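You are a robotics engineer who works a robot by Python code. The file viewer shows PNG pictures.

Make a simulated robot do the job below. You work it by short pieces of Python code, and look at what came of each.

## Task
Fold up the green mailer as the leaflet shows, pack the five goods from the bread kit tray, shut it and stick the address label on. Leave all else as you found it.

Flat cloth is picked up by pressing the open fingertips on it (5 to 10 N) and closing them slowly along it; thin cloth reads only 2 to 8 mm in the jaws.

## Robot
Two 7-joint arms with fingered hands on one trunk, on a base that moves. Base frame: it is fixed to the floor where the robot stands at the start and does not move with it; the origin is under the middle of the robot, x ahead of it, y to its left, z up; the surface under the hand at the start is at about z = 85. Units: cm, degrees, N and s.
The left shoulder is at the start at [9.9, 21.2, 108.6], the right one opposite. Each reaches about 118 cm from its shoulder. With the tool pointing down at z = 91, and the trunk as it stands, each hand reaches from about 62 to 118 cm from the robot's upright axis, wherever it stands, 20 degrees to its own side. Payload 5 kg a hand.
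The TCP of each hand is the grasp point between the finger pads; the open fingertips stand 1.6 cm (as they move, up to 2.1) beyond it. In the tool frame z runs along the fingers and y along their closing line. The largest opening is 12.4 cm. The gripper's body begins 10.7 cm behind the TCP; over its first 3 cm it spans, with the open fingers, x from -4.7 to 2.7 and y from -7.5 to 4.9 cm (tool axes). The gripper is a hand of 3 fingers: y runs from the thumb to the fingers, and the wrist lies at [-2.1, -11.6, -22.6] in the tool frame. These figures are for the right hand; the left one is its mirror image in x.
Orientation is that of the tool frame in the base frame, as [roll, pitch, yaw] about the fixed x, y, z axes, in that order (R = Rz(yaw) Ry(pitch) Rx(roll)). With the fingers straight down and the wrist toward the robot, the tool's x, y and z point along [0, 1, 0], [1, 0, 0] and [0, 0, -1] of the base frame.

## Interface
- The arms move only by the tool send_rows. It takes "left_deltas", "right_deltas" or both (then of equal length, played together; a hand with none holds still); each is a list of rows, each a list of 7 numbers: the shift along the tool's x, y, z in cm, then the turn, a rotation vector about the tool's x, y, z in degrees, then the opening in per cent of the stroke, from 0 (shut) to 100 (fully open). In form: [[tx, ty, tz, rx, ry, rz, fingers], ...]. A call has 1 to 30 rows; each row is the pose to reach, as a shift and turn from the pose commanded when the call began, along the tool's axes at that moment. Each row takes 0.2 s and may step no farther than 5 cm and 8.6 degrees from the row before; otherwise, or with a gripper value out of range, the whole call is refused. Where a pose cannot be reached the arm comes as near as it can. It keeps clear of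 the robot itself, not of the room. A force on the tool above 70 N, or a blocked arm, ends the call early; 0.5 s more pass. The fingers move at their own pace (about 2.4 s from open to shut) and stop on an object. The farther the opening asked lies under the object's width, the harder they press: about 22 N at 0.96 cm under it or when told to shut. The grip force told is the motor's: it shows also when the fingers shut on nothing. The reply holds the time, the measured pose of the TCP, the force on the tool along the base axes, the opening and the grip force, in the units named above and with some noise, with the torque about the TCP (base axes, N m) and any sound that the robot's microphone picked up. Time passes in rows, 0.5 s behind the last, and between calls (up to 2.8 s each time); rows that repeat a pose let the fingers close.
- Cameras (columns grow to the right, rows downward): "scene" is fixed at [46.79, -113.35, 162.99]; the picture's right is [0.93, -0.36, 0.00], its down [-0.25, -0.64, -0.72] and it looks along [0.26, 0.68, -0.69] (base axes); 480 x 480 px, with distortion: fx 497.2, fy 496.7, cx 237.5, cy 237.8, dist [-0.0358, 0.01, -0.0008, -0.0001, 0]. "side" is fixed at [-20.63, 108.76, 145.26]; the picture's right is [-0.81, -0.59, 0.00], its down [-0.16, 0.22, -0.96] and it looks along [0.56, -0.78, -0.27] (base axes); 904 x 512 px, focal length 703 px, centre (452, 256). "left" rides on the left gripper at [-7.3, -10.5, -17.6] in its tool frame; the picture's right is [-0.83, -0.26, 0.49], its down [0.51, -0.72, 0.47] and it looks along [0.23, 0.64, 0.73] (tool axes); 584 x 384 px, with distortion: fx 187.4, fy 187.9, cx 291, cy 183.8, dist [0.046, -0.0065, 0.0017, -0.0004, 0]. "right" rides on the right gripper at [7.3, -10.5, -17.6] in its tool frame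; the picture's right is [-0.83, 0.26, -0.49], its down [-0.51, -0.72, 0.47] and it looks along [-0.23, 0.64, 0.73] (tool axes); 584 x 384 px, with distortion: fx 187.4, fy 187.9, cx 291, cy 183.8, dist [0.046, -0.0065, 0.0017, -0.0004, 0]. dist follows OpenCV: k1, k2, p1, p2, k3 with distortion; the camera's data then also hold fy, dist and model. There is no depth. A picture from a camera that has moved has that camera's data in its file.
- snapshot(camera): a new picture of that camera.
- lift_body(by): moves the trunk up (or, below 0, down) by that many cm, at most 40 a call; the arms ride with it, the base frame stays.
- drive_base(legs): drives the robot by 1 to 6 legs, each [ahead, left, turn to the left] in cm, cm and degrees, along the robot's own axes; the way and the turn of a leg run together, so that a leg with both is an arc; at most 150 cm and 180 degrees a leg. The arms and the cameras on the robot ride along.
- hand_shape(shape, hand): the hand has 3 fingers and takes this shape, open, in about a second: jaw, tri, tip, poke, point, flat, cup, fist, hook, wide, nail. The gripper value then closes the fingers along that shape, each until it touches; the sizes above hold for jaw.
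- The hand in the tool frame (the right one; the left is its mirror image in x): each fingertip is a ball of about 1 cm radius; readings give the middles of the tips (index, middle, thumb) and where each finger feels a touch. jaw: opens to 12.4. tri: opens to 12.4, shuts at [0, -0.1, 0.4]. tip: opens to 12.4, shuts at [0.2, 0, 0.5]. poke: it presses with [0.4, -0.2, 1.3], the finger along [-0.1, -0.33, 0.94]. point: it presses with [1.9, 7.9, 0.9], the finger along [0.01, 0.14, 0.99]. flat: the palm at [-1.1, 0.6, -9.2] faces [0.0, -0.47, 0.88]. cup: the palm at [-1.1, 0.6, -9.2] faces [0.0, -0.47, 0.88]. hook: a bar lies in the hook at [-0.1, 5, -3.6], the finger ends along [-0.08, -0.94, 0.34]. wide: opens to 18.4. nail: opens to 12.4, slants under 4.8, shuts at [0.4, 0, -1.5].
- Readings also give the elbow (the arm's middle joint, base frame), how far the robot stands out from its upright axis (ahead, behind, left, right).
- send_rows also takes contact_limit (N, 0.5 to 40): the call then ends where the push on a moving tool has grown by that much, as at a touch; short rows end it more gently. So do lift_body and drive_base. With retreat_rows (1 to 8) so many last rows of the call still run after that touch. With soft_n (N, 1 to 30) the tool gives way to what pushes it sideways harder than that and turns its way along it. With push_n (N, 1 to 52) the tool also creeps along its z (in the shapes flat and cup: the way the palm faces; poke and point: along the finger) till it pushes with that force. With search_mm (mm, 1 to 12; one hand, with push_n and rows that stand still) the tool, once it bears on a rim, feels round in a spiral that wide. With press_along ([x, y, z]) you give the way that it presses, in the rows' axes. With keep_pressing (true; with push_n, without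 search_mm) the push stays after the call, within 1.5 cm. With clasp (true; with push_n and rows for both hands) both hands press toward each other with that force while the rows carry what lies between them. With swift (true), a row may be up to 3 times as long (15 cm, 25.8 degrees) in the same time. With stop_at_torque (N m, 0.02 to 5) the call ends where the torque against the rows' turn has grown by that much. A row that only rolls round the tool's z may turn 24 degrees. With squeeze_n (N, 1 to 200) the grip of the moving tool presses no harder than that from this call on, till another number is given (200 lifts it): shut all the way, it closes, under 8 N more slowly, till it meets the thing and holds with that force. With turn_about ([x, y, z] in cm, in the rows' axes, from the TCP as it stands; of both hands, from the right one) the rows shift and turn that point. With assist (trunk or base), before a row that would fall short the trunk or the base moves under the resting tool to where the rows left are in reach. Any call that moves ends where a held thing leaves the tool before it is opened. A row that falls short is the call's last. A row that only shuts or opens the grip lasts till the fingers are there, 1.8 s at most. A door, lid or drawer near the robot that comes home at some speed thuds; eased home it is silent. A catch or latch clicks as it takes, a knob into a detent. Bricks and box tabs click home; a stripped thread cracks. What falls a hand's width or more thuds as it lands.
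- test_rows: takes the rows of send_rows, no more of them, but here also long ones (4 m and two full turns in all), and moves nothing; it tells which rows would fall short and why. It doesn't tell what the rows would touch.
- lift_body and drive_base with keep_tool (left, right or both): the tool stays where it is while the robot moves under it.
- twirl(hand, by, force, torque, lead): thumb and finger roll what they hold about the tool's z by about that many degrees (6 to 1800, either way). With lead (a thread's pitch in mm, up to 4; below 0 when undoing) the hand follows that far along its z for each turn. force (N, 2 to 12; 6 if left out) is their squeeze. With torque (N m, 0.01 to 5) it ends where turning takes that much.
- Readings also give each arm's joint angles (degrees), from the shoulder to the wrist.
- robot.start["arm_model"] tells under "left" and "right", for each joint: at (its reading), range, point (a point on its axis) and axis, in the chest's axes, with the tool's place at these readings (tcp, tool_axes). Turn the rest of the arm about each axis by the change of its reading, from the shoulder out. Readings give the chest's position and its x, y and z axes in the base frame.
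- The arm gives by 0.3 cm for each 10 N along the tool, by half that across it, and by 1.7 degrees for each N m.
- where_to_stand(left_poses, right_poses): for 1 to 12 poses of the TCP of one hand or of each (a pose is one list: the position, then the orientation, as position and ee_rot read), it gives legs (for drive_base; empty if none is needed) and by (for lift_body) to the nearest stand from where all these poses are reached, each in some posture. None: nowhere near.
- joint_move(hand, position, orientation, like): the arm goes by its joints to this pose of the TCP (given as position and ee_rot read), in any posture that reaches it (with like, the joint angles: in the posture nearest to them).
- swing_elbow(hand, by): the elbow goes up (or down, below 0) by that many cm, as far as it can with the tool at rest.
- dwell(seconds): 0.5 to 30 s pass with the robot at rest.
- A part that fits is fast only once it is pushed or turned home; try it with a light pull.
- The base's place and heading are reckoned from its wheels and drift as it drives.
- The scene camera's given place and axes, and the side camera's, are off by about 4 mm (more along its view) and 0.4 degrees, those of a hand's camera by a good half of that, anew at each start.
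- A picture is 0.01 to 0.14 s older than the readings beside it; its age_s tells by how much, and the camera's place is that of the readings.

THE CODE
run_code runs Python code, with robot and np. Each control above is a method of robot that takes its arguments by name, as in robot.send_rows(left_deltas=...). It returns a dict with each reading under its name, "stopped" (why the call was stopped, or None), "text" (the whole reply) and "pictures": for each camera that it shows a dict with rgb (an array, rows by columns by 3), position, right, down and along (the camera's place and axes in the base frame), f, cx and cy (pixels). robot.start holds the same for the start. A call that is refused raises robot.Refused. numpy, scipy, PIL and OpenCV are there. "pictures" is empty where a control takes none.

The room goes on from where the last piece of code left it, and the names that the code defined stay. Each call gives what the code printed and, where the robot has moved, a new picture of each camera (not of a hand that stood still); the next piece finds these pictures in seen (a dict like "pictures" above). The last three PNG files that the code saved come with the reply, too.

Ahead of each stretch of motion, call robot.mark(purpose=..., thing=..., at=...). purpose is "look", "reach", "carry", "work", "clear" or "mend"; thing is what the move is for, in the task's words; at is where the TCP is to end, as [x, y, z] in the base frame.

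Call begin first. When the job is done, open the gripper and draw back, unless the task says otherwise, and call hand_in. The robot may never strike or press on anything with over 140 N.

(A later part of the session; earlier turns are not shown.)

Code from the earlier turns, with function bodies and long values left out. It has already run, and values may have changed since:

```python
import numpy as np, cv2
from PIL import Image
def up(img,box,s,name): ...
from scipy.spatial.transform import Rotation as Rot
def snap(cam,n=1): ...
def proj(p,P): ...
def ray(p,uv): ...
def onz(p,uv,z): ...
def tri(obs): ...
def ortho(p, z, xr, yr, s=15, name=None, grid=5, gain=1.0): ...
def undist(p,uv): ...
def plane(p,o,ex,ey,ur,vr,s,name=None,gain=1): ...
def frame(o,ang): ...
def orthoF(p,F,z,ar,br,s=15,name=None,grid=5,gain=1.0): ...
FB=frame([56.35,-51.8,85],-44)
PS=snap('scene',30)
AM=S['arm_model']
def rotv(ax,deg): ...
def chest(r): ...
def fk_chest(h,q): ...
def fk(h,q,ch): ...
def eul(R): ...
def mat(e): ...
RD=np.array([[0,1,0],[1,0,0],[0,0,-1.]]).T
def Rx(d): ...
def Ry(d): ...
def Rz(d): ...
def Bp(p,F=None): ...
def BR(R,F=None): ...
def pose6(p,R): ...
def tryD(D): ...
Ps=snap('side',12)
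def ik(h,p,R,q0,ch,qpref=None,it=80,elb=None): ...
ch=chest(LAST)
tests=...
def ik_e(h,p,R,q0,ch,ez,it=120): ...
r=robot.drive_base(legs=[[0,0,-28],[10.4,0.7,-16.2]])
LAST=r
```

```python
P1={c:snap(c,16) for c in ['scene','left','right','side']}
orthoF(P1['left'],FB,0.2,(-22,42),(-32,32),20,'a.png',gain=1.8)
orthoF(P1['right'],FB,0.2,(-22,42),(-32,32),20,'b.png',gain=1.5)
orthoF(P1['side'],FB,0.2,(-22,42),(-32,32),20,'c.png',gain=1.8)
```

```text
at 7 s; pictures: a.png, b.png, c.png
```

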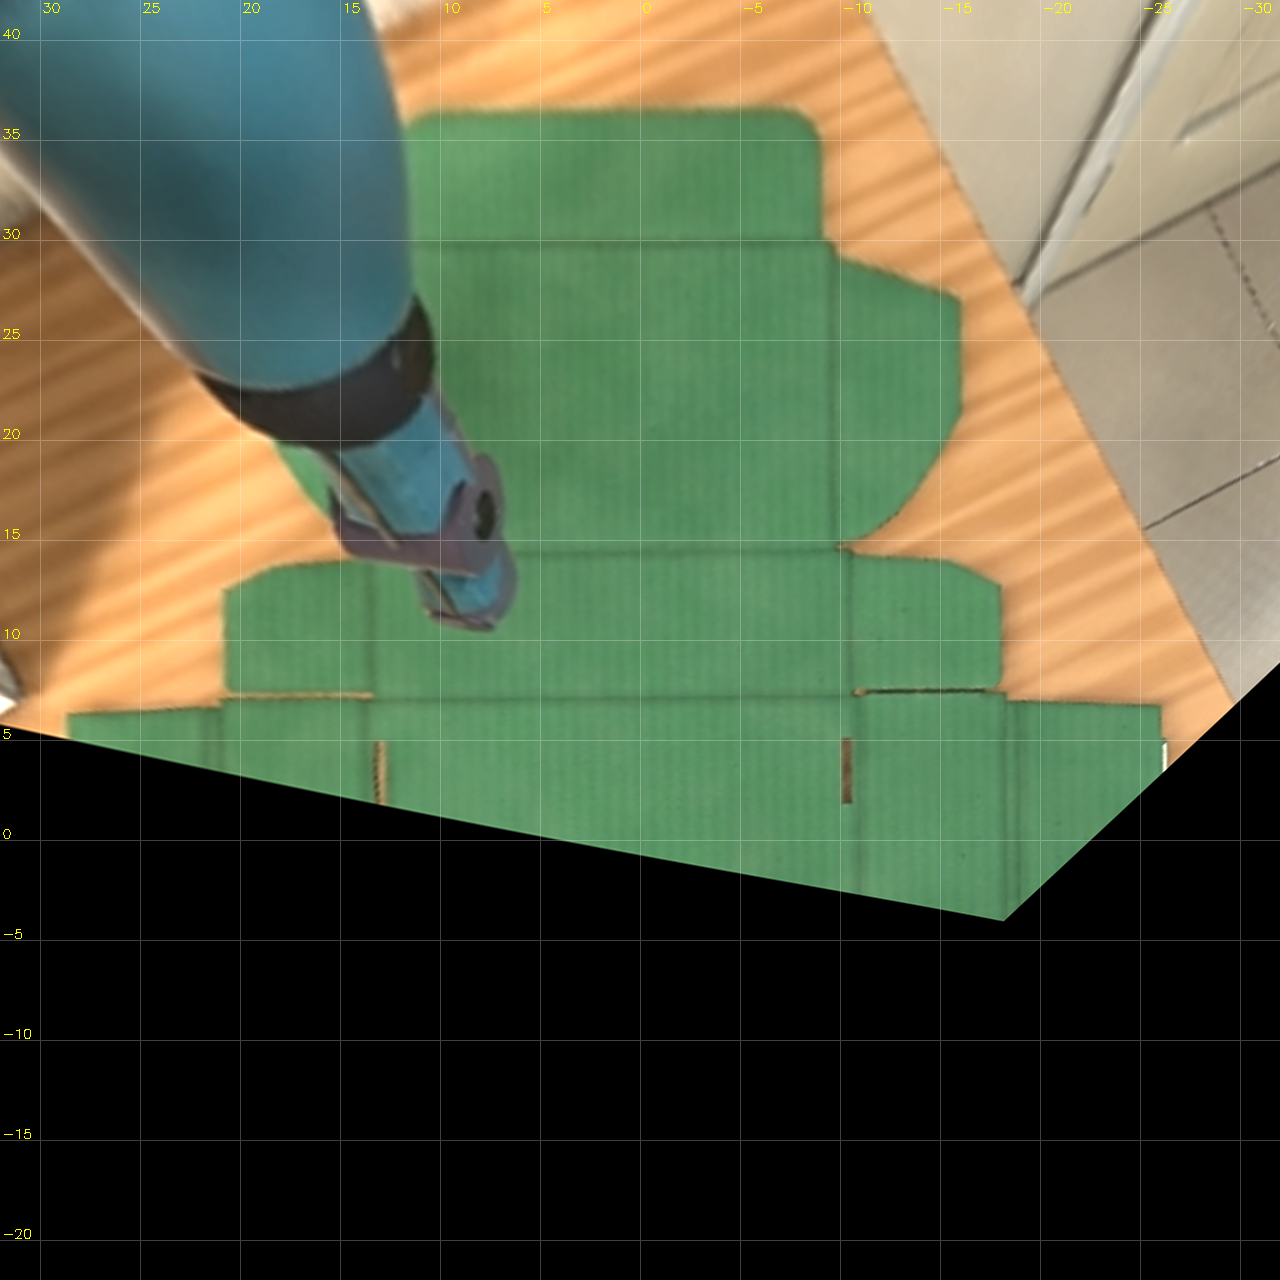

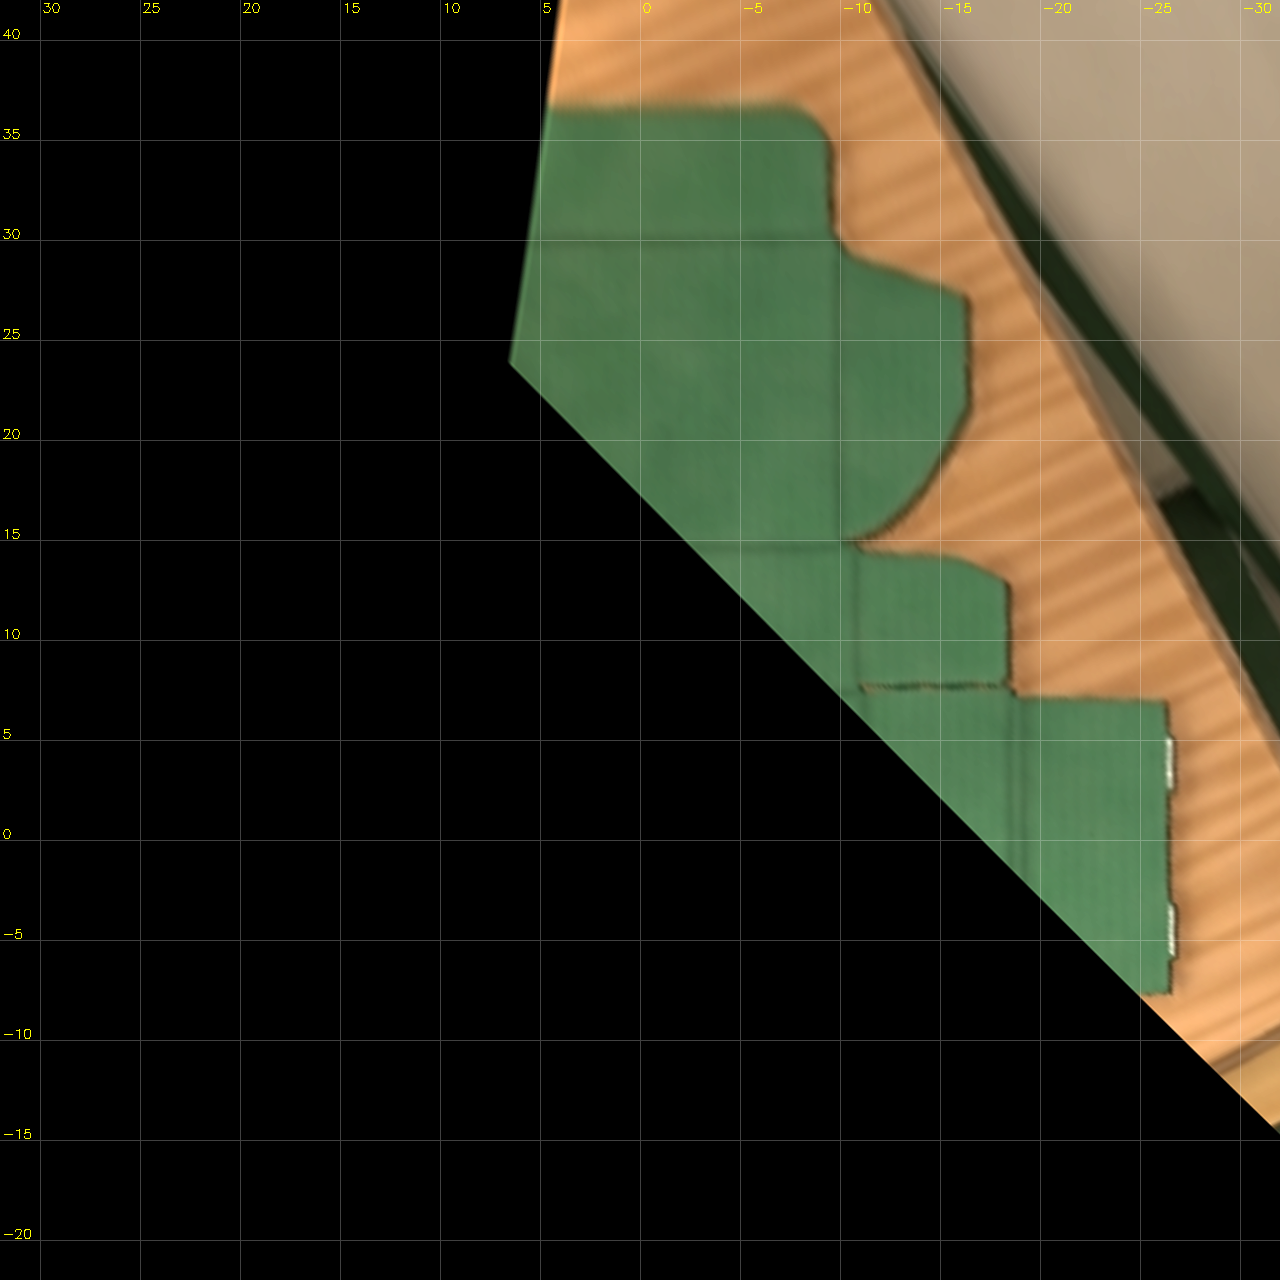

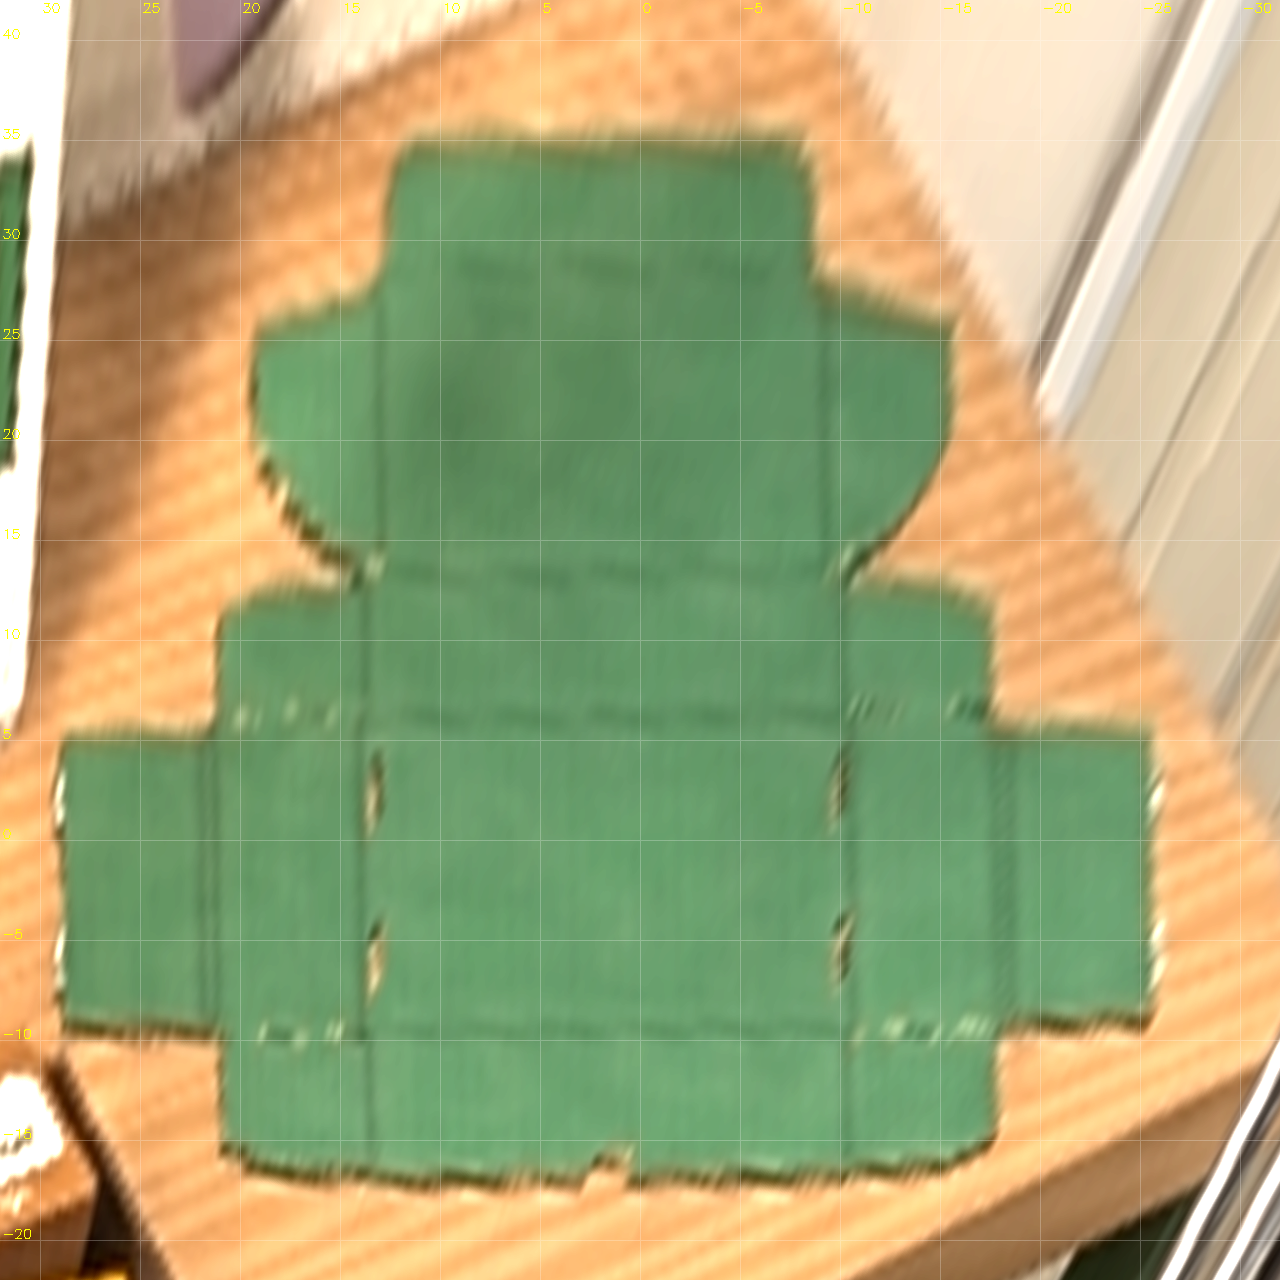

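```python
from scipy.optimize import least_squares
from scipy.interpolate import PchipInterpolator, CubicSpline
FB0=FB
FB=frame(Bp([-0.65,1.25,0],FB0),-43.5)
TH=0.2
# ---- blank model
A,Bw,Hh,Be=7.9,12.2,7.25,11.9
def T(R=np.eye(3),t=(0,0,0)):
    M=np.eye(4);M[:3,:3]=R;M[:3,3]=t;return M
def panels(s):
    g=lambda k:s.get(k,0.)
    out={}
    def add(n,M,pts): out[n]=(M@np.c_[np.array(pts,float),np.zeros(len(pts)),np.ones(len(pts))].T).T[:,:3]
    M0=T(t=(0,0,TH/2))
    add('base',M0,[(-A,-Bw),(A,-Bw),(A,Bw),(-A,Bw)])
    for n,sg in [('f',-1),('b',1)]:
        M=M0@T(Ry(-sg*g(n)),(sg*A,0,0))
        add(n,M,[(0,-Be),(sg*Hh,-Be),(sg*Hh,Be),(0,Be)] if n=='b' else [(0,-Be),(-Hh,-Be),(-Hh,-1),(-Hh+.9,-.5),(-Hh+.9,.5),(-Hh,1),(-Hh,Be),(0,Be)])
        for m,sd in [('l',1),('r',-1)]:
            add(n+m,M@T(Rx(sd*g(n+m)),(0,sd*Be,0)),[(sg*.35,0),(sg*.4,sd*7.5),(sg*5.5,sd*7.5),(sg*6.8,sd*4.9),(sg*7.0,0)])
        if n=='b':
            L=M@T(Ry(-g('lid')),(Hh,0,0))
            add('lid',L,[(0,-11.15),(15.4,-11.15),(15.4,11.15),(0,11.15)])
            add('tuck',L@T(Ry(-g('tuck')),(15.4,0,0)),[(0,-10.7),(5,-10.7),(6.2,-10.2),(6.7,-9),(6.7,9),(6.2,10.2),(5,10.7),(0,10.7)])
            for m,sd in [('dl',1),('dr',-1)]:
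                add(m,L@T(Rx(sd*g(m)),(0,sd*11.15,0)),[(0.2,0),(0.8,sd*1.8),(2.2,sd*3.4),(4.3,sd*5),(7,sd*6.4),(12.6,sd*6.4),(14.8,0)])
    for m,sd in [('l',1),('r',-1)]:
        M=M0@T(Rx(sd*g('s'+m)),(0,sd*Bw,0)); add('s'+m,M,[(-A,0),(A,0),(A,sd*7.35),(-A,sd*7.35)])
        M=M@T(Rx(sd*g('i'+m)/2),(0,sd*7.35,0)); add('t'+m,M,[(-7.6,0),(7.6,0),(7.6,sd*.7),(-7.6,sd*.7)])
        M=M@T(Rx(sd*g('i'+m)/2),(0,sd*.7,0)); add('i'+m,M,[(-7.6,0),(7.6,0),(7.35,sd*7.1),(5.5,sd*7.1),(5.4,sd*7.45),(3,sd*7.45),(2.9,sd*7.1),(-2.9,sd*7.1),(-3,sd*7.45),(-5.4,sd*7.45),(-5.5,sd*7.1),(-7.35,sd*7.1)])
    return out
def overlay(p,s,box=None,sc=3,name=None,F=None,gain=1.3,only=None,extra=None):
    F=F or FB
    h,w=p['rgb'].shape[:2]; x0,y0,x1,y1=box or (0,0,w,h)
    im=cv2.resize(p['rgb'][y0:y1,x0:x1],None,fx=sc,fy=sc,interpolation=cv2.INTER_CUBIC)
    im=np.clip(im.astype(np.float32)*gain,0,255).astype(np.uint8)
    o=im.copy()
    if s is not None:
      for n,P in panels(s).items():
        if only and n not in only: continue
        Q=np.vstack([np.linspace(P[i],P[(i+1)%len(P)],10) for i in range(len(P))])
        uv=(proj(p,F['o']+Q@F['R'].T)-[x0,y0]+0.5)*sc-0.5
        for i in range(len(uv)-1):
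            if np.abs(uv[i:i+2]).max()<5000: cv2.line(o,tuple(np.round(uv[i]*8).astype(int)),tuple(np.round(uv[i+1]*8).astype(int)),(255,60,255),1,cv2.LINE_AA,3)
    for X in (extra if extra is not None else []):
        uv=(proj(p,X)-[x0,y0]+0.5)*sc-0.5; cv2.circle(o,tuple(np.round(uv).astype(int)),3,(255,255,0),-1)
    im=cv2.addWeighted(im,0.35,o,0.65,0)
    if name: Image.fromarray(im).save(name)
    return im
# ---- correct the fixed cameras with blank corners (as read in the ortho pictures)
CORR={}
def adj(p,x):
    q=dict(p);R=Rot.from_rotvec(np.radians(x[3:])).as_matrix();q['position']=p['position']+x[:3]
    for k in ['right','down','along']: q[k]=R@p[k]
    return q
def calib(p,pairs):
    uv=np.array([proj(p,Bp([a,b,0.2],FB0)) for (a,b),_ in pairs]); X=np.array([Bp([a,b,TH]) for _,(a,b) in pairs])
    f=lambda x: np.r_[((proj(adj(p,x),X)-uv)/0.5).ravel(),x[:3]/0.5,x[3:]/0.5]
    s=least_squares(f,np.zeros(6)); print(s.x.round(2),np.abs(s.fun[:-6]*.5).max().round(2)); return s.x
CORR['scene']=calib(PS,[((4.2,11.78),(4.2,11.63)),((-4.2,11.72),(-4.2,11.63)),((4.2,-11.48),(4.2,-11.63)),((-4.2,-11.53),(-4.2,-11.63)),((30.6,11.35),(30.55,11.15)),((30.6,-10.9),(30.55,-11.15)),((-15.2,-11.95),(-15.15,-11.9)),((-15.15,11.9),(-15.15,11.9)),((-7.3,27.25),(-7.35,27.35)),((-7.3,-27.3),(-7.35,-27.35)),((7.35,-27.2),(7.35,-27.35)),((27.7,17.7),(27.75,17.55)),((27.8,-17.35),(27.75,-17.55))])
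CORR['side']=calib(P1['side'],[((5.2,29.0),(7.35,27.35)),((-9.3,28.9),(-7.35,27.35)),((5.5,-25.4),(7.35,-27.35)),((-8.9,-25.7),(-7.35,-27.35)),((25.6,19.3),(27.75,17.55)),((26.0,-15.7),(27.75,-17.55)),((-16.7,13.4),(-15.15,11.9)),((-16.6,-10.4),(-15.15,-11.9))])
def cam(c,n=6):
    p=snap(c,n); return adj(p,CORR[c]) if c in CORR else p
overlay(cam('scene'),{},(40,200,400,470),3.5,'a.png')
overlay(cam('side'),{},(440,240,700,340),5,'b.png')
overlay(cam('left'),{},(220,130,584,384),3.5,'c.png')
```

```text
[ 0.49  0.85 -0.46  0.33 -0.15  0.31] 0.5
[-0.16 -0.44 -0.08 -0.09 -0.07  0.1 ] 0.31
at 7 s; pictures: a.png, b.png, c.png
```

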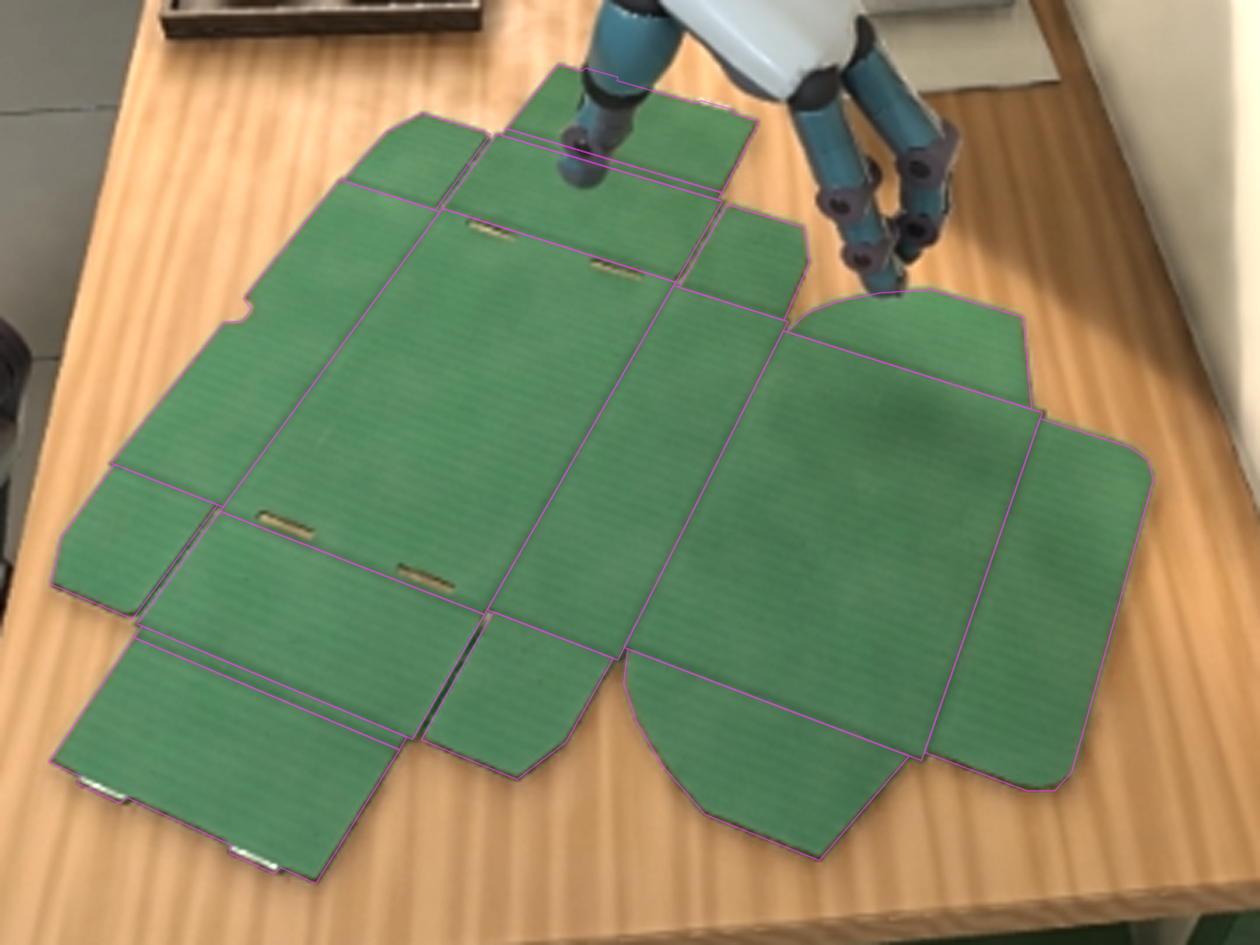

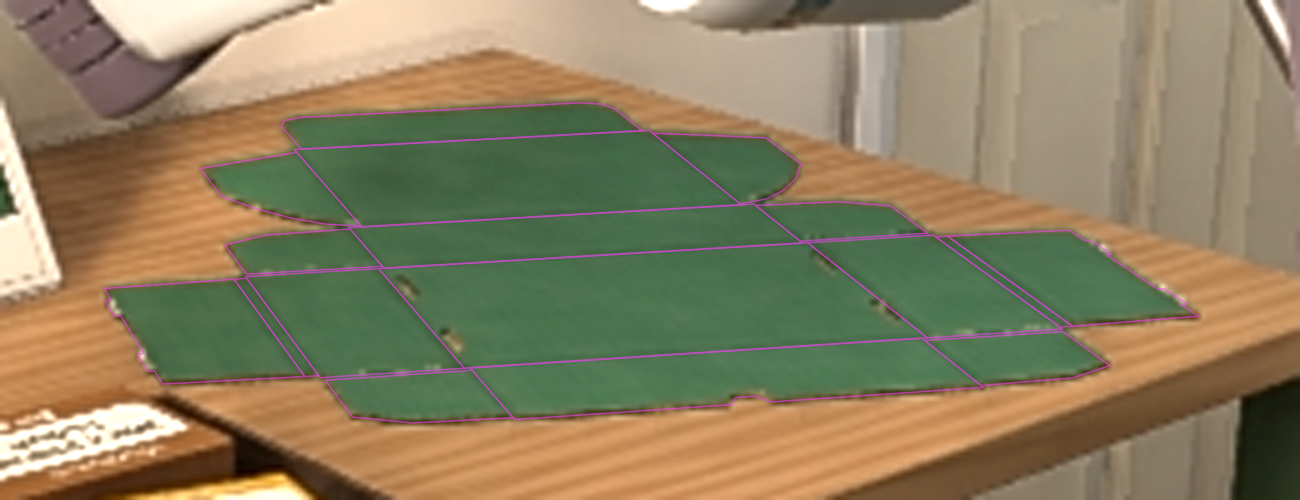

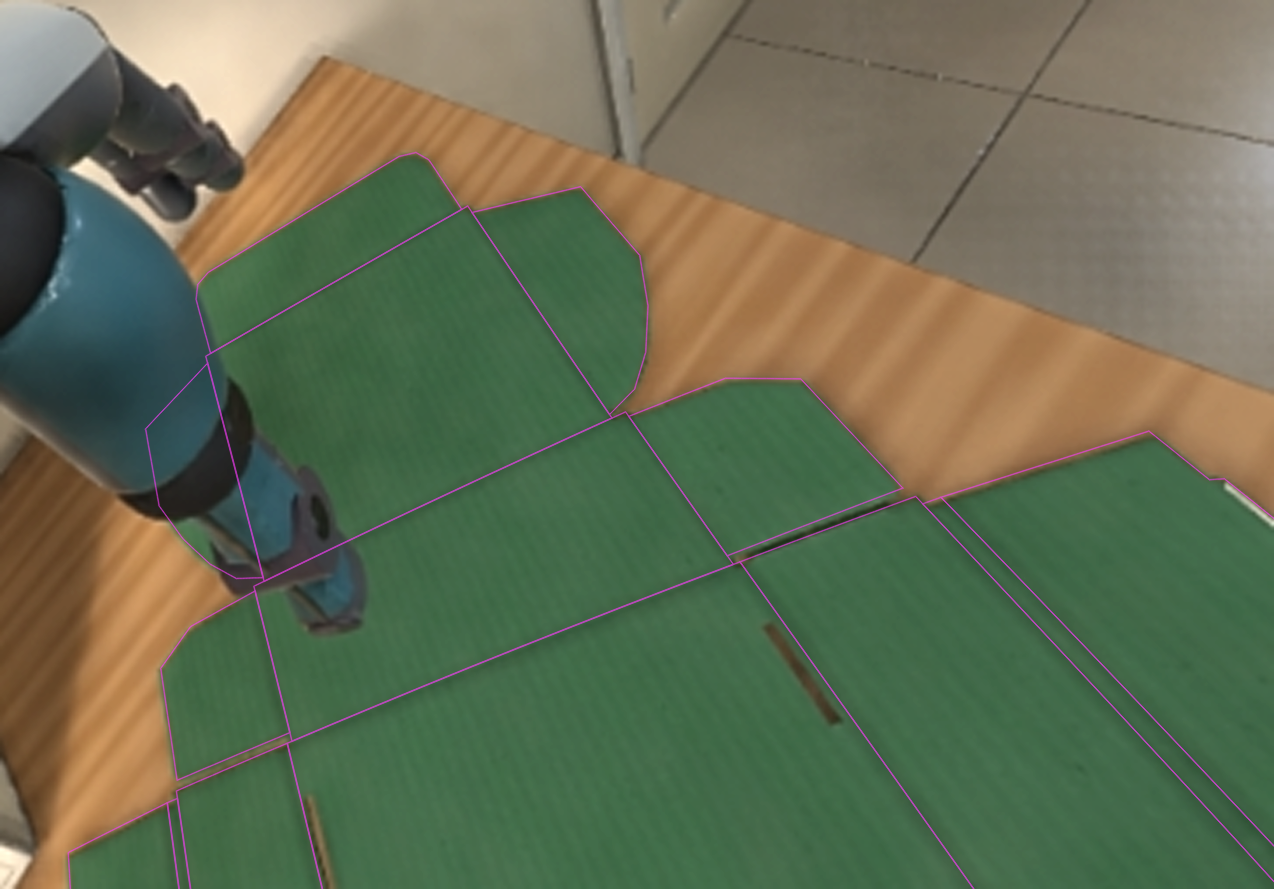

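```python
HS=['left','right']
def meas(h,r=None):
    r=r or LAST; return np.array(r[h+'_position'],float),mat(r[h+'_ee_rot'])
CMD={h:[*meas(h),100.] for h in HS}
def toB(p,F=None):
    F=F or FB; return F['R'].T@(np.asarray(p,float)-F['o'])
def K(p,R,g,tip=None,F=None):
    Rw=BR(R,F); pw=Bp(p,F)
    if tip is not None: pw=pw-Rw@np.array(tip,float)
    return (pw,Rw,float(g))
def ang(R1,R2): return np.degrees(np.linalg.norm(Rot.from_matrix(R1.T@R2).as_rotvec()))
def path(h,keys,vl,va,vg=12.):
    ks=[tuple(CMD[h])]+list(keys)
    d=[max(np.linalg.norm(b[0]-a[0])/vl,ang(a[1],b[1])/va,abs(b[2]-a[2])/vg,1e-3) for a,b in zip(ks,ks[1:])]
    s=np.r_[0,np.cumsum(d)]
    Rm=ks[len(ks)//2][1]
    Y=np.array([np.r_[k[0],Rot.from_matrix(Rm.T@k[1]).as_rotvec(),k[2]] for k in ks])
    Yb=Y.copy(); Yb[:,:3]=(Y[:,:3]-FB['o'])@FB['R']
    f=PchipInterpolator(s,Yb)
    ss=np.linspace(0,s[-1],400); Z=f(ss)
    Rs=Rot.from_matrix(Rm)*Rot.from_rotvec(Z[:,3:6])
    c=np.maximum.reduce([np.linalg.norm(np.diff(Z[:,:3],axis=0),axis=1)/vl,np.degrees((Rs[:-1].inv()*Rs[1:]).magnitude())/va,np.abs(np.diff(Z[:,6]))/vg,np.full(399,1e-6)])
    c=np.r_[0,np.cumsum(c)]
    def at(u):
        z=f(np.interp(u*c[-1],c,ss)); return FB['o']+FB['R']@z[:3],Rm@Rot.from_rotvec(z[3:6]).as_matrix(),float(np.clip(z[6],0,100))
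    return at,c[-1]
def ease(n,m=2):
    v=np.array([min(1,(i+1)/(m+1),(n-i)/(m+1)) for i in range(n)]); return np.cumsum(v)/v.sum(),v.sum()
def plan(L=None,R=None,vl=4.3,va=7.5,vg=12.,hold=0,m=2,nmin=1):
    ps={h:path(h,k,vl,va,vg) for h,k in (('left',L),('right',R)) if k}
    c=max(v[1] for v in ps.values()); n=nmin
    while ease(n,m)[1]<c: n+=1
    u=ease(n,m)[0]
    return {h:[v[0](x) for x in u]+[v[0](1.)]*hold for h,v in ps.items()}
def torows(h,poses):
    p0,R0,_=CMD[h]
    return [[*map(float,R0.T@(p-p0)),*map(float,np.degrees(Rot.from_matrix(R0.T@R).as_rotvec())),g] for p,R,g in poses]
def predict(pl,every=5):
    ch=chest(LAST)
    for h,poses in pl.items():
        q=np.array(LAST[h+'_joint angles']); lo=999
        for i,(p,R,g) in enumerate(poses):
            q,ep,er,pts=ik(h,p,R,q,ch,it=15); lo=min(lo,pts[3][2])
            if i%every==every-1 or i==len(poses)-1 or ep>0.5: print(h,i,'tcp',toB(p).round(1),'q',q.round(0),'elb',toB(pts[3]).round(0),'wr',toB(pts[5]).round(0),'ERR' if ep>0.5 or er>2 else '')
def test(pl):
    n=len(next(iter(pl.values()))); idx=np.unique(np.round(np.linspace(0,n-1,min(n,30))).astype(int))
    r=robot.test_rows(**{h+'_deltas':torows(h,[v[i] for i in idx]) for h,v in pl.items()}); print('n',n,'test:',r['text'])
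def report(r,hs=HS):
    print('t',r.get('clock'),'stopped:',r['stopped'])
    for h in hs:
        p,R=meas(h,r); tips=[toB(p+R@np.array(t)).round(2).tolist() for t in r[h+'_fingertips']]
        print(h,'tcp',toB(p).round(2),'lag',(FB['R'].T@(p-CMD[h][0])).round(2),round(ang(R,CMD[h][1]),1),'F',(FB['R'].T@np.array(r[h+'_wrist_force'])).round(1),'w',r[h+'_width'],'gf',r[h+'_gripper_force'],'elb',toB(r[h+'_elbow']).round(0),'q',np.round(r[h+'_joint angles']).astype(int).tolist())
        print('   tips',r[h+'_fingertips'],'box',tips)
    std=('clock','left_position','left_ee_rot','left_wrist_force','left_torque','left_width','left_gripper_force','left_shape','left_fingertips','left_joint','left_elbow','right_position','right_ee_rot','right_wrist_force','right_torque','right_width','right_gripper_force','right_shape','right_fingertips','right_joint','right_elbow','trunk travel','robot x','stands out','chest ')
    for l in r['text'].split('\n'):
        if not l.startswith(std): print('   >>',l)
def resync(h,r=None):
    r=r or LAST; p,R=meas(h,r); F=R.T@np.array(r[h+'_wrist_force'])
    if np.linalg.norm(F)<2: F=F*0
    CMD[h][0]=p-R@(F*np.array([.015,.015,.03])); CMD[h][1]=R
def run(pl,quiet=False,**kw):
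    global LAST
    n=len(next(iter(pl.values()))); k=int(np.ceil(n/30)); edges=np.linspace(0,n,k+1).astype(int)
    for i0,i1 in zip(edges,edges[1:]):
        r=robot.send_rows(**{h+'_deltas':torows(h,v[i0:i1]) for h,v in pl.items()},**kw); LAST=r
        for h,v in pl.items():
            CMD[h]=list(v[i1-1]); p,R=meas(h)
            if r['stopped'] or 'push_n' in kw or 'soft_n' in kw or (np.linalg.norm(p-CMD[h][0])>0.6 and np.linalg.norm(r[h+'_wrist_force'])<4): resync(h)
        if r['stopped']: break
    if not quiet: report(r)
    return r
def mark(purpose,thing,pl,h=None):
    h=h or list(pl)[-1]; robot.mark(purpose=purpose,thing=thing,at=[round(float(x),1) for x in pl[h][-1][0]])
def ori(yaw=0,tilt=0,side=0): return Rz(yaw)@Ry(-tilt)@Rx(side)@RD
pl=plan(L=[K([1,5,6],ori(-70,10),0)],R=[K([-15,-30,18],ori(10,12),50),K([-16,-5,5],ori(10,22),35)])
predict(pl); test(pl)
```

```text
left 4 tcp [12.7 -0.3 19. ] q [ 79.  25. -46. 103.  39. -88.  34.] elb [-21.  38.  20.] wr [ 2.  6. 41.] 
left 9 tcp [ 7.4  2.1 13.1] q [ 70.  34. -44. 109.  53. -73.  12.] elb [-27.  45.  17.] wr [-1. 13. 34.] 
left 14 tcp [2.1 4.5 7.2] q [ 64.  41. -44. 109.  71. -63. -17.] elb [-32.  50.  16.] wr [-2. 19. 28.] 
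left 16 tcp [1. 5. 6.] q [ 63.  42. -44. 108.  75. -62. -24.] elb [-33.  50.  16.] wr [-2. 20. 26.] 
right 4 tcp [-11.2 -46.2  22.5] q [ 15.  63.  27. 130.  64. -79.  20.] elb [-61. -65.  23.] wr [-25. -50.  44.] 
right 8 tcp [-14.9 -30.7  18.2] q [ 18.  59.   9. 144.  45. -77.  35.] elb [-59. -63.  19.] wr [-29. -37.  37.] ERR
right 9 tcp [-15.2 -26.8  16.9] q [ 22.  57.  -0. 144.  38. -78.  39.] elb [-58. -62.  17.] wr [-28. -34.  35.] ERR
right 10 tcp [-15.4 -22.9  15.3] q [ 25.  53.  -9. 144.  29. -80.  41.] elb [-56. -60.  14.] wr [-28. -30.  32.] ERR
right 11 tcp [-15.6 -19.2  13.5] q [ 27.  48. -17. 144.  20. -82.  41.] elb [-55. -57.  11.] wr [-28. -26.  29.] ERR
right 12 tcp [-15.8 -15.6  11.5] q [ 28.  43. -25. 144.  11. -83.  41.] elb [-54. -53.   8.] wr [-29. -22.  26.] ERR
right 13 tcp [-15.9 -12.    9.5] q [ 28.  38. -31. 144.   2. -83.  41.] elb [-54. -50.   5.] wr [-31. -18.  24.] ERR
right 14 tcp [-16.   -8.5   7.3] q [ 27.  34. -37. 144.  -6. -81.  41.] elb [-55. -47.   3.] wr [-32. -14.  22.] ERR
right 15 tcp [-16.   -6.2   5.8] q [ 27.  31. -40. 144. -11. -80.  41.] elb [-55. -45.   1.] wr [-34. -11.  22.] ERR
right 16 tcp [-16.  -5.   5.] q [ 26.  30. -42. 144. -13. -79.  42.] elb [-55. -44.   1.] wr [-34. -10.  22.] 
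n 17 test: right hand would fall short: row 9, 10, 11, 12, 13, 14, 15, 16, 17 (row 9: joint 4 at its end (1 is at the shoulder); short by 3.8 cm and 1.0 degrees; the last pose is in reach with the trunk moved by 5.0 cm; with assist the robot looks for a place from which the rows are in reach)
left fingertips at the last pose, as now bent (base frame): [[57.3, -53.6, 91.8], [59.6, -54.7, 91.7], [63.8, -41.0, 89.5]]
right fingertips at the last pose, as now bent (base frame): [[47.7, -46.0, 92.4], [46.4, -48.2, 92.4], [36.1, -39.4, 87.2]]
at 7 s; pictures: scene, side
```

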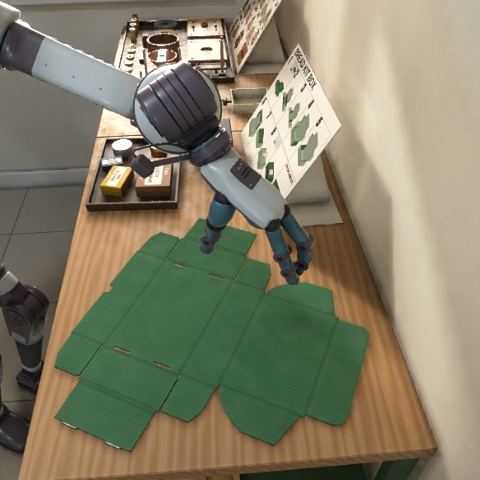

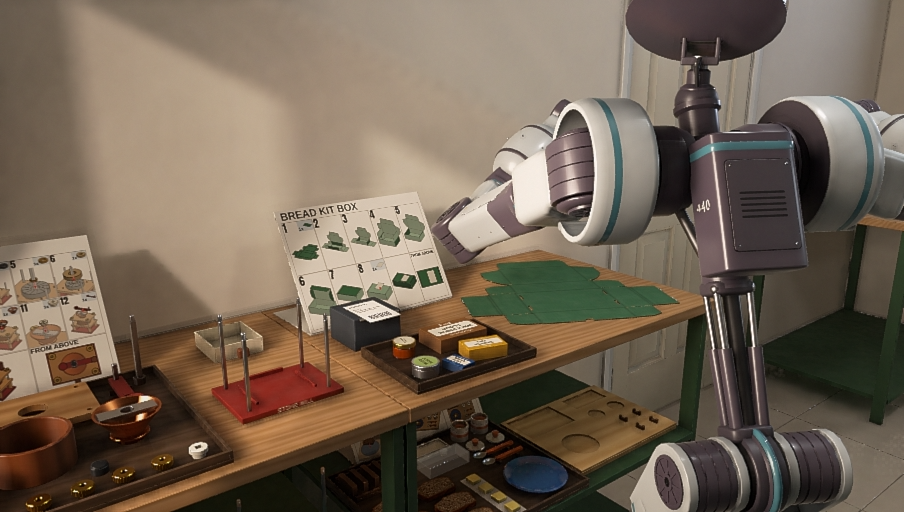

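```python
def predict(pl,every=5,ch=None,q0=None):
    ch=ch or chest(LAST)
    for h,poses in pl.items():
        q=np.array(q0[h] if q0 else LAST[h+'_joint angles'])
        for i,(p,R,g) in enumerate(poses):
            q,ep,er,pts=ik(h,p,R,q,ch,it=15)
            if i%every==every-1 or i==len(poses)-1 or ep>0.5: print(h,i,'tcp',toB(p).round(1),'q',q.round(0),'elb',toB(pts[3]).round(0),'wr',toB(pts[5]).round(0),'ERR' if ep>0.5 or er>2 else '')
ch2=(np.array([8.8,-5.39,136.8])+Rz(-44.3)@np.array([1.8,0,0]),Rz(-44.3)@Ry(18))
pl=plan(L=[K([1,5,6],ori(-70,10),0)],R=[K([-10,-30,16],ori(25,10),50),K([-16,-4,5],ori(10,22),35)])
predict(pl,4,ch2)
```

```text
left 3 tcp [13.7 -0.8 20.2] q [ 72.  24. -51.  96.  34. -82.  38.] elb [-24.  37.  27.] wr [ 2.  5. 42.] 
left 7 tcp [ 9.5  1.1 15.5] q [ 66.  31. -51. 101.  44. -69.  21.] elb [-28.  43.  25.] wr [-0. 11. 37.] 
left 11 tcp [ 5.2  3.1 10.7] q [ 62.  37. -52. 102.  59. -58.  -2.] elb [-32.  47.  24.] wr [-2. 16. 32.] 
left 15 tcp [1.4 4.8 6.4] q [ 59.  41. -53. 100.  76. -53. -28.] elb [-35.  50.  24.] wr [-2. 20. 27.] 
left 16 tcp [1. 5. 6.] q [ 59.  41. -53. 100.  78. -53. -30.] elb [-35.  50.  24.] wr [-2. 20. 26.] 
right 3 tcp [ -6.5 -49.3  22. ] q [ 18.  65.  10. 115.  67. -68.   5.] elb [-60. -65.  31.] wr [-18. -55.  44.] 
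right 7 tcp [ -9.3 -33.8  17.3] q [ 18.  57.  -1. 127.  56. -64.   8.] elb [-59. -62.  25.] wr [-22. -42.  38.] 
right 11 tcp [-12.4 -18.6  11.7] q [ 17.  41. -15. 136.  28. -65.  19.] elb [-60. -52.  14.] wr [-27. -27.  31.] 
right 15 tcp [-15.7  -5.2   5.6] q [  9.  19. -29. 135. -12. -64.  26.] elb [-67. -36.   6.] wr [-34. -11.  22.] 
right 16 tcp [-16.  -4.   5.] q [  8.  17. -30. 134. -16. -63.  27.] elb [-68. -34.   5.] wr [-35.  -9.  22.]
at 7 s; pictures: none, as the robot has not moved
```

```python
robot.mark(purpose='reach',thing='green mailer',at=[round(float(x),1) for x in Bp([-16,-4,5])])
r=robot.lift_body(by=8,keep_tool='both'); LAST=r
r=robot.hand_shape(shape='nail',hand='left'); r=robot.hand_shape(shape='nail',hand='right'); LAST=r
for h in HS: resync(h)
report(r); print(r['chest position'],r['chest axes'],r['trunk travel left (down, up)'])
pl=plan(L=[K([1,5,4],ori(-70,10),0)],R=[K([-10,-30,16],ori(25,10),50),K([-16,-4,4],ori(10,22),33)],vg=8)
predict(pl,6); test(pl)
```

```text
t 10.8 stopped: None
left tcp [16.98 -2.14 23.68] lag [0. 0. 0.] 0.0 F [ 0.8 -0.5 -0.3] w 11.96 gf 0.0 elb [-22.  32.  32.] q [71, 18, -53, 85, 30, -87, 47]
   tips [[-0.18, 6.65, 0.33], [1.34, -0.44, -5.64], [0.01, -7.22, 0.22]] box [[23.62, -2.42, 23.36], [16.55, -0.8, 29.32], [9.76, -2.03, 23.45]]
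right tcp [ -4.66 -61.23  24.76] lag [0. 0. 0.] 0.0 F [ 0.5 -0.6 -0.6] w 11.91 gf 0.1 elb [-59. -66.  35.] q [20, 68, 4, 101, 65, -71, 10]
   tips [[0.06, 6.68, 0.37], [-1.29, -0.37, -5.38], [0.01, -7.14, 0.17]] box [[2.02, -61.28, 24.39], [-5.05, -62.51, 30.14], [-11.8, -61.11, 24.59]]
[8.34, -5.03, 137.25] [[0.7047, -0.6901, -0.1646], [0.6997, 0.7145, 0.0], [0.1176, -0.1152, 0.9864]] [-55.2, 1.1]
left 5 tcp [11.7  0.2 17.1] q [ 62.  28. -53.  95.  40. -71.  29.] elb [-28.  40.  27.] wr [ 1.  8. 39.] 
left 11 tcp [5.3 3.1 9.2] q [ 56.  37. -55.  97.  61. -54.  -4.] elb [-33.  47.  26.] wr [-2. 16. 30.] 
left 16 tcp [1. 5. 4.] q [ 52.  40. -56.  94.  80. -50. -34.] elb [-36.  49.  25.] wr [-2. 20. 24.] 
right 5 tcp [ -7.8 -41.5  19.8] q [ 14.  61.  -0. 118.  63. -65.   4.] elb [-60. -64.  29.] wr [-20. -49.  41.] 
right 11 tcp [-12.4 -18.5  11.4] q [ 11.  41. -17. 133.  28. -64.  18.] elb [-61. -52.  15.] wr [-27. -27.  30.] 
right 16 tcp [-16.  -4.   4.] q [  1.  17. -30. 130. -15. -61.  28.] elb [-68. -34.   6.] wr [-35.  -9.  21.] 
n 17 test: every row is in reach
left fingertips at the last pose, as now bent (base frame): [[58.1, -53.5, 89.8], [62.6, -46.7, 94.6], [63.7, -41.0, 87.6]]
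right fingertips at the last pose, as now bent (base frame): [[47.7, -45.8, 91.4], [39.7, -42.1, 94.1], [36.9, -38.7, 86.3]]
at 11 s; pictures: scene, right, left, side
```

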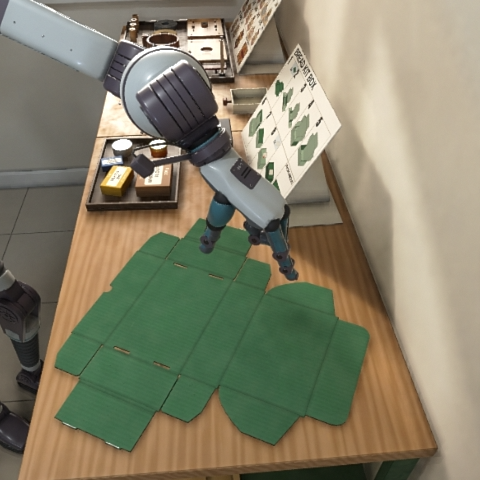

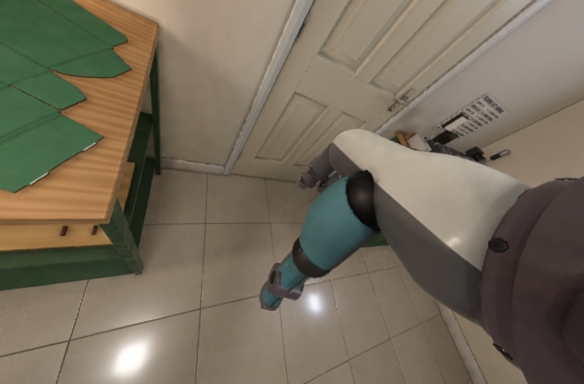

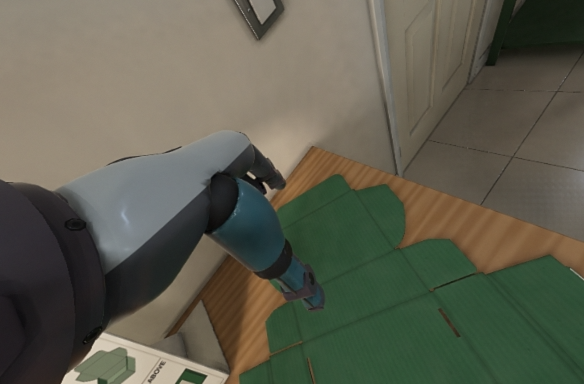

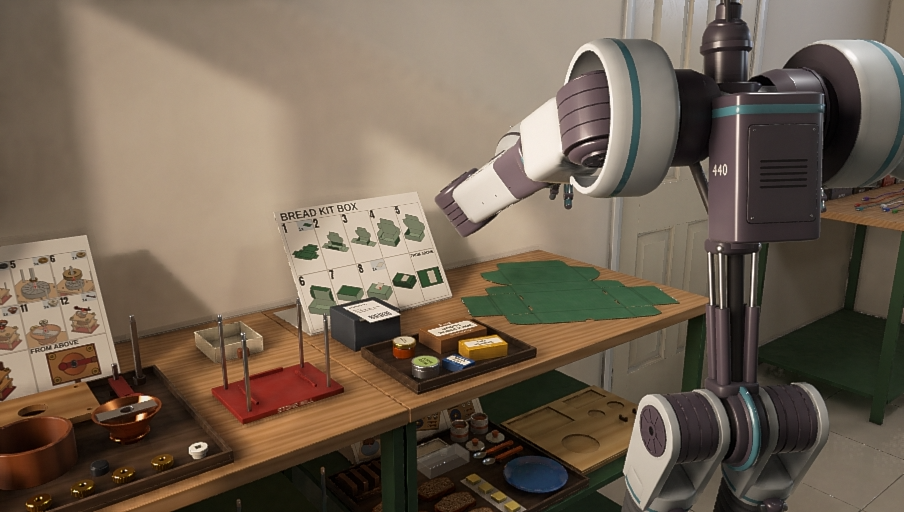

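```python
pl=plan(L=[K([1,5,2.5],ori(-70,10),0)],R=[K([-10,-30,16],ori(25,10),50),K([-15,-4,3.5],ori(10,22),33)],vg=8)
mark('reach','front wall of the green mailer',pl,'right'); r=run(pl)
pL=cam('left');pR=cam('right');pS=cam('scene')
overlay(pL,{},(200,100,584,384),3.2,'a.png'); overlay(pR,{},(100,100,420,384),3.5,'b.png'); overlay(pS,{},(20,150,300,420),4,'c.png')
```

```text
t 14.7 stopped: None
left tcp [0.99 4.96 2.37] lag [-0.01 -0.04 -0.13] 0.3 F [0.2 0.1 0.6] w 0.46 gf 0.1 elb [-37.  48.  24.] q [51, 39, -56, 93, 80, -50, -36]
   tips [[-0.56, 0.93, -1.48], [1.34, -0.44, -5.64], [-0.29, -1.63, -1.53]] box [[0.68, 4.15, 3.99], [1.75, 6.74, 7.85], [0.08, 6.62, 3.59]]
right tcp [-15.09  -3.81   3.81] lag [-0.09  0.19  0.31] 0.2 F [0.5 0.1 0.4] w 4.16 gf 0.0 elb [-68. -33.   5.] q [2, 16, -30, 129, -14, -60, 27]
   tips [[0.5, 3.14, -1.47], [-1.27, -0.39, -5.61], [0.3, -3.17, -1.61]] box [[-12.85, -2.92, 6.35], [-17.28, -5.51, 8.87], [-18.63, -4.14, 4.12]]
   >> left joints allow a turn about the tool's z of: [160.0, -140.0]
   >> right joints allow a turn about the tool's z of: [20.0, -310.0]
at 15 s; pictures: scene, right, left, side, a.png, b.png, c.png
```

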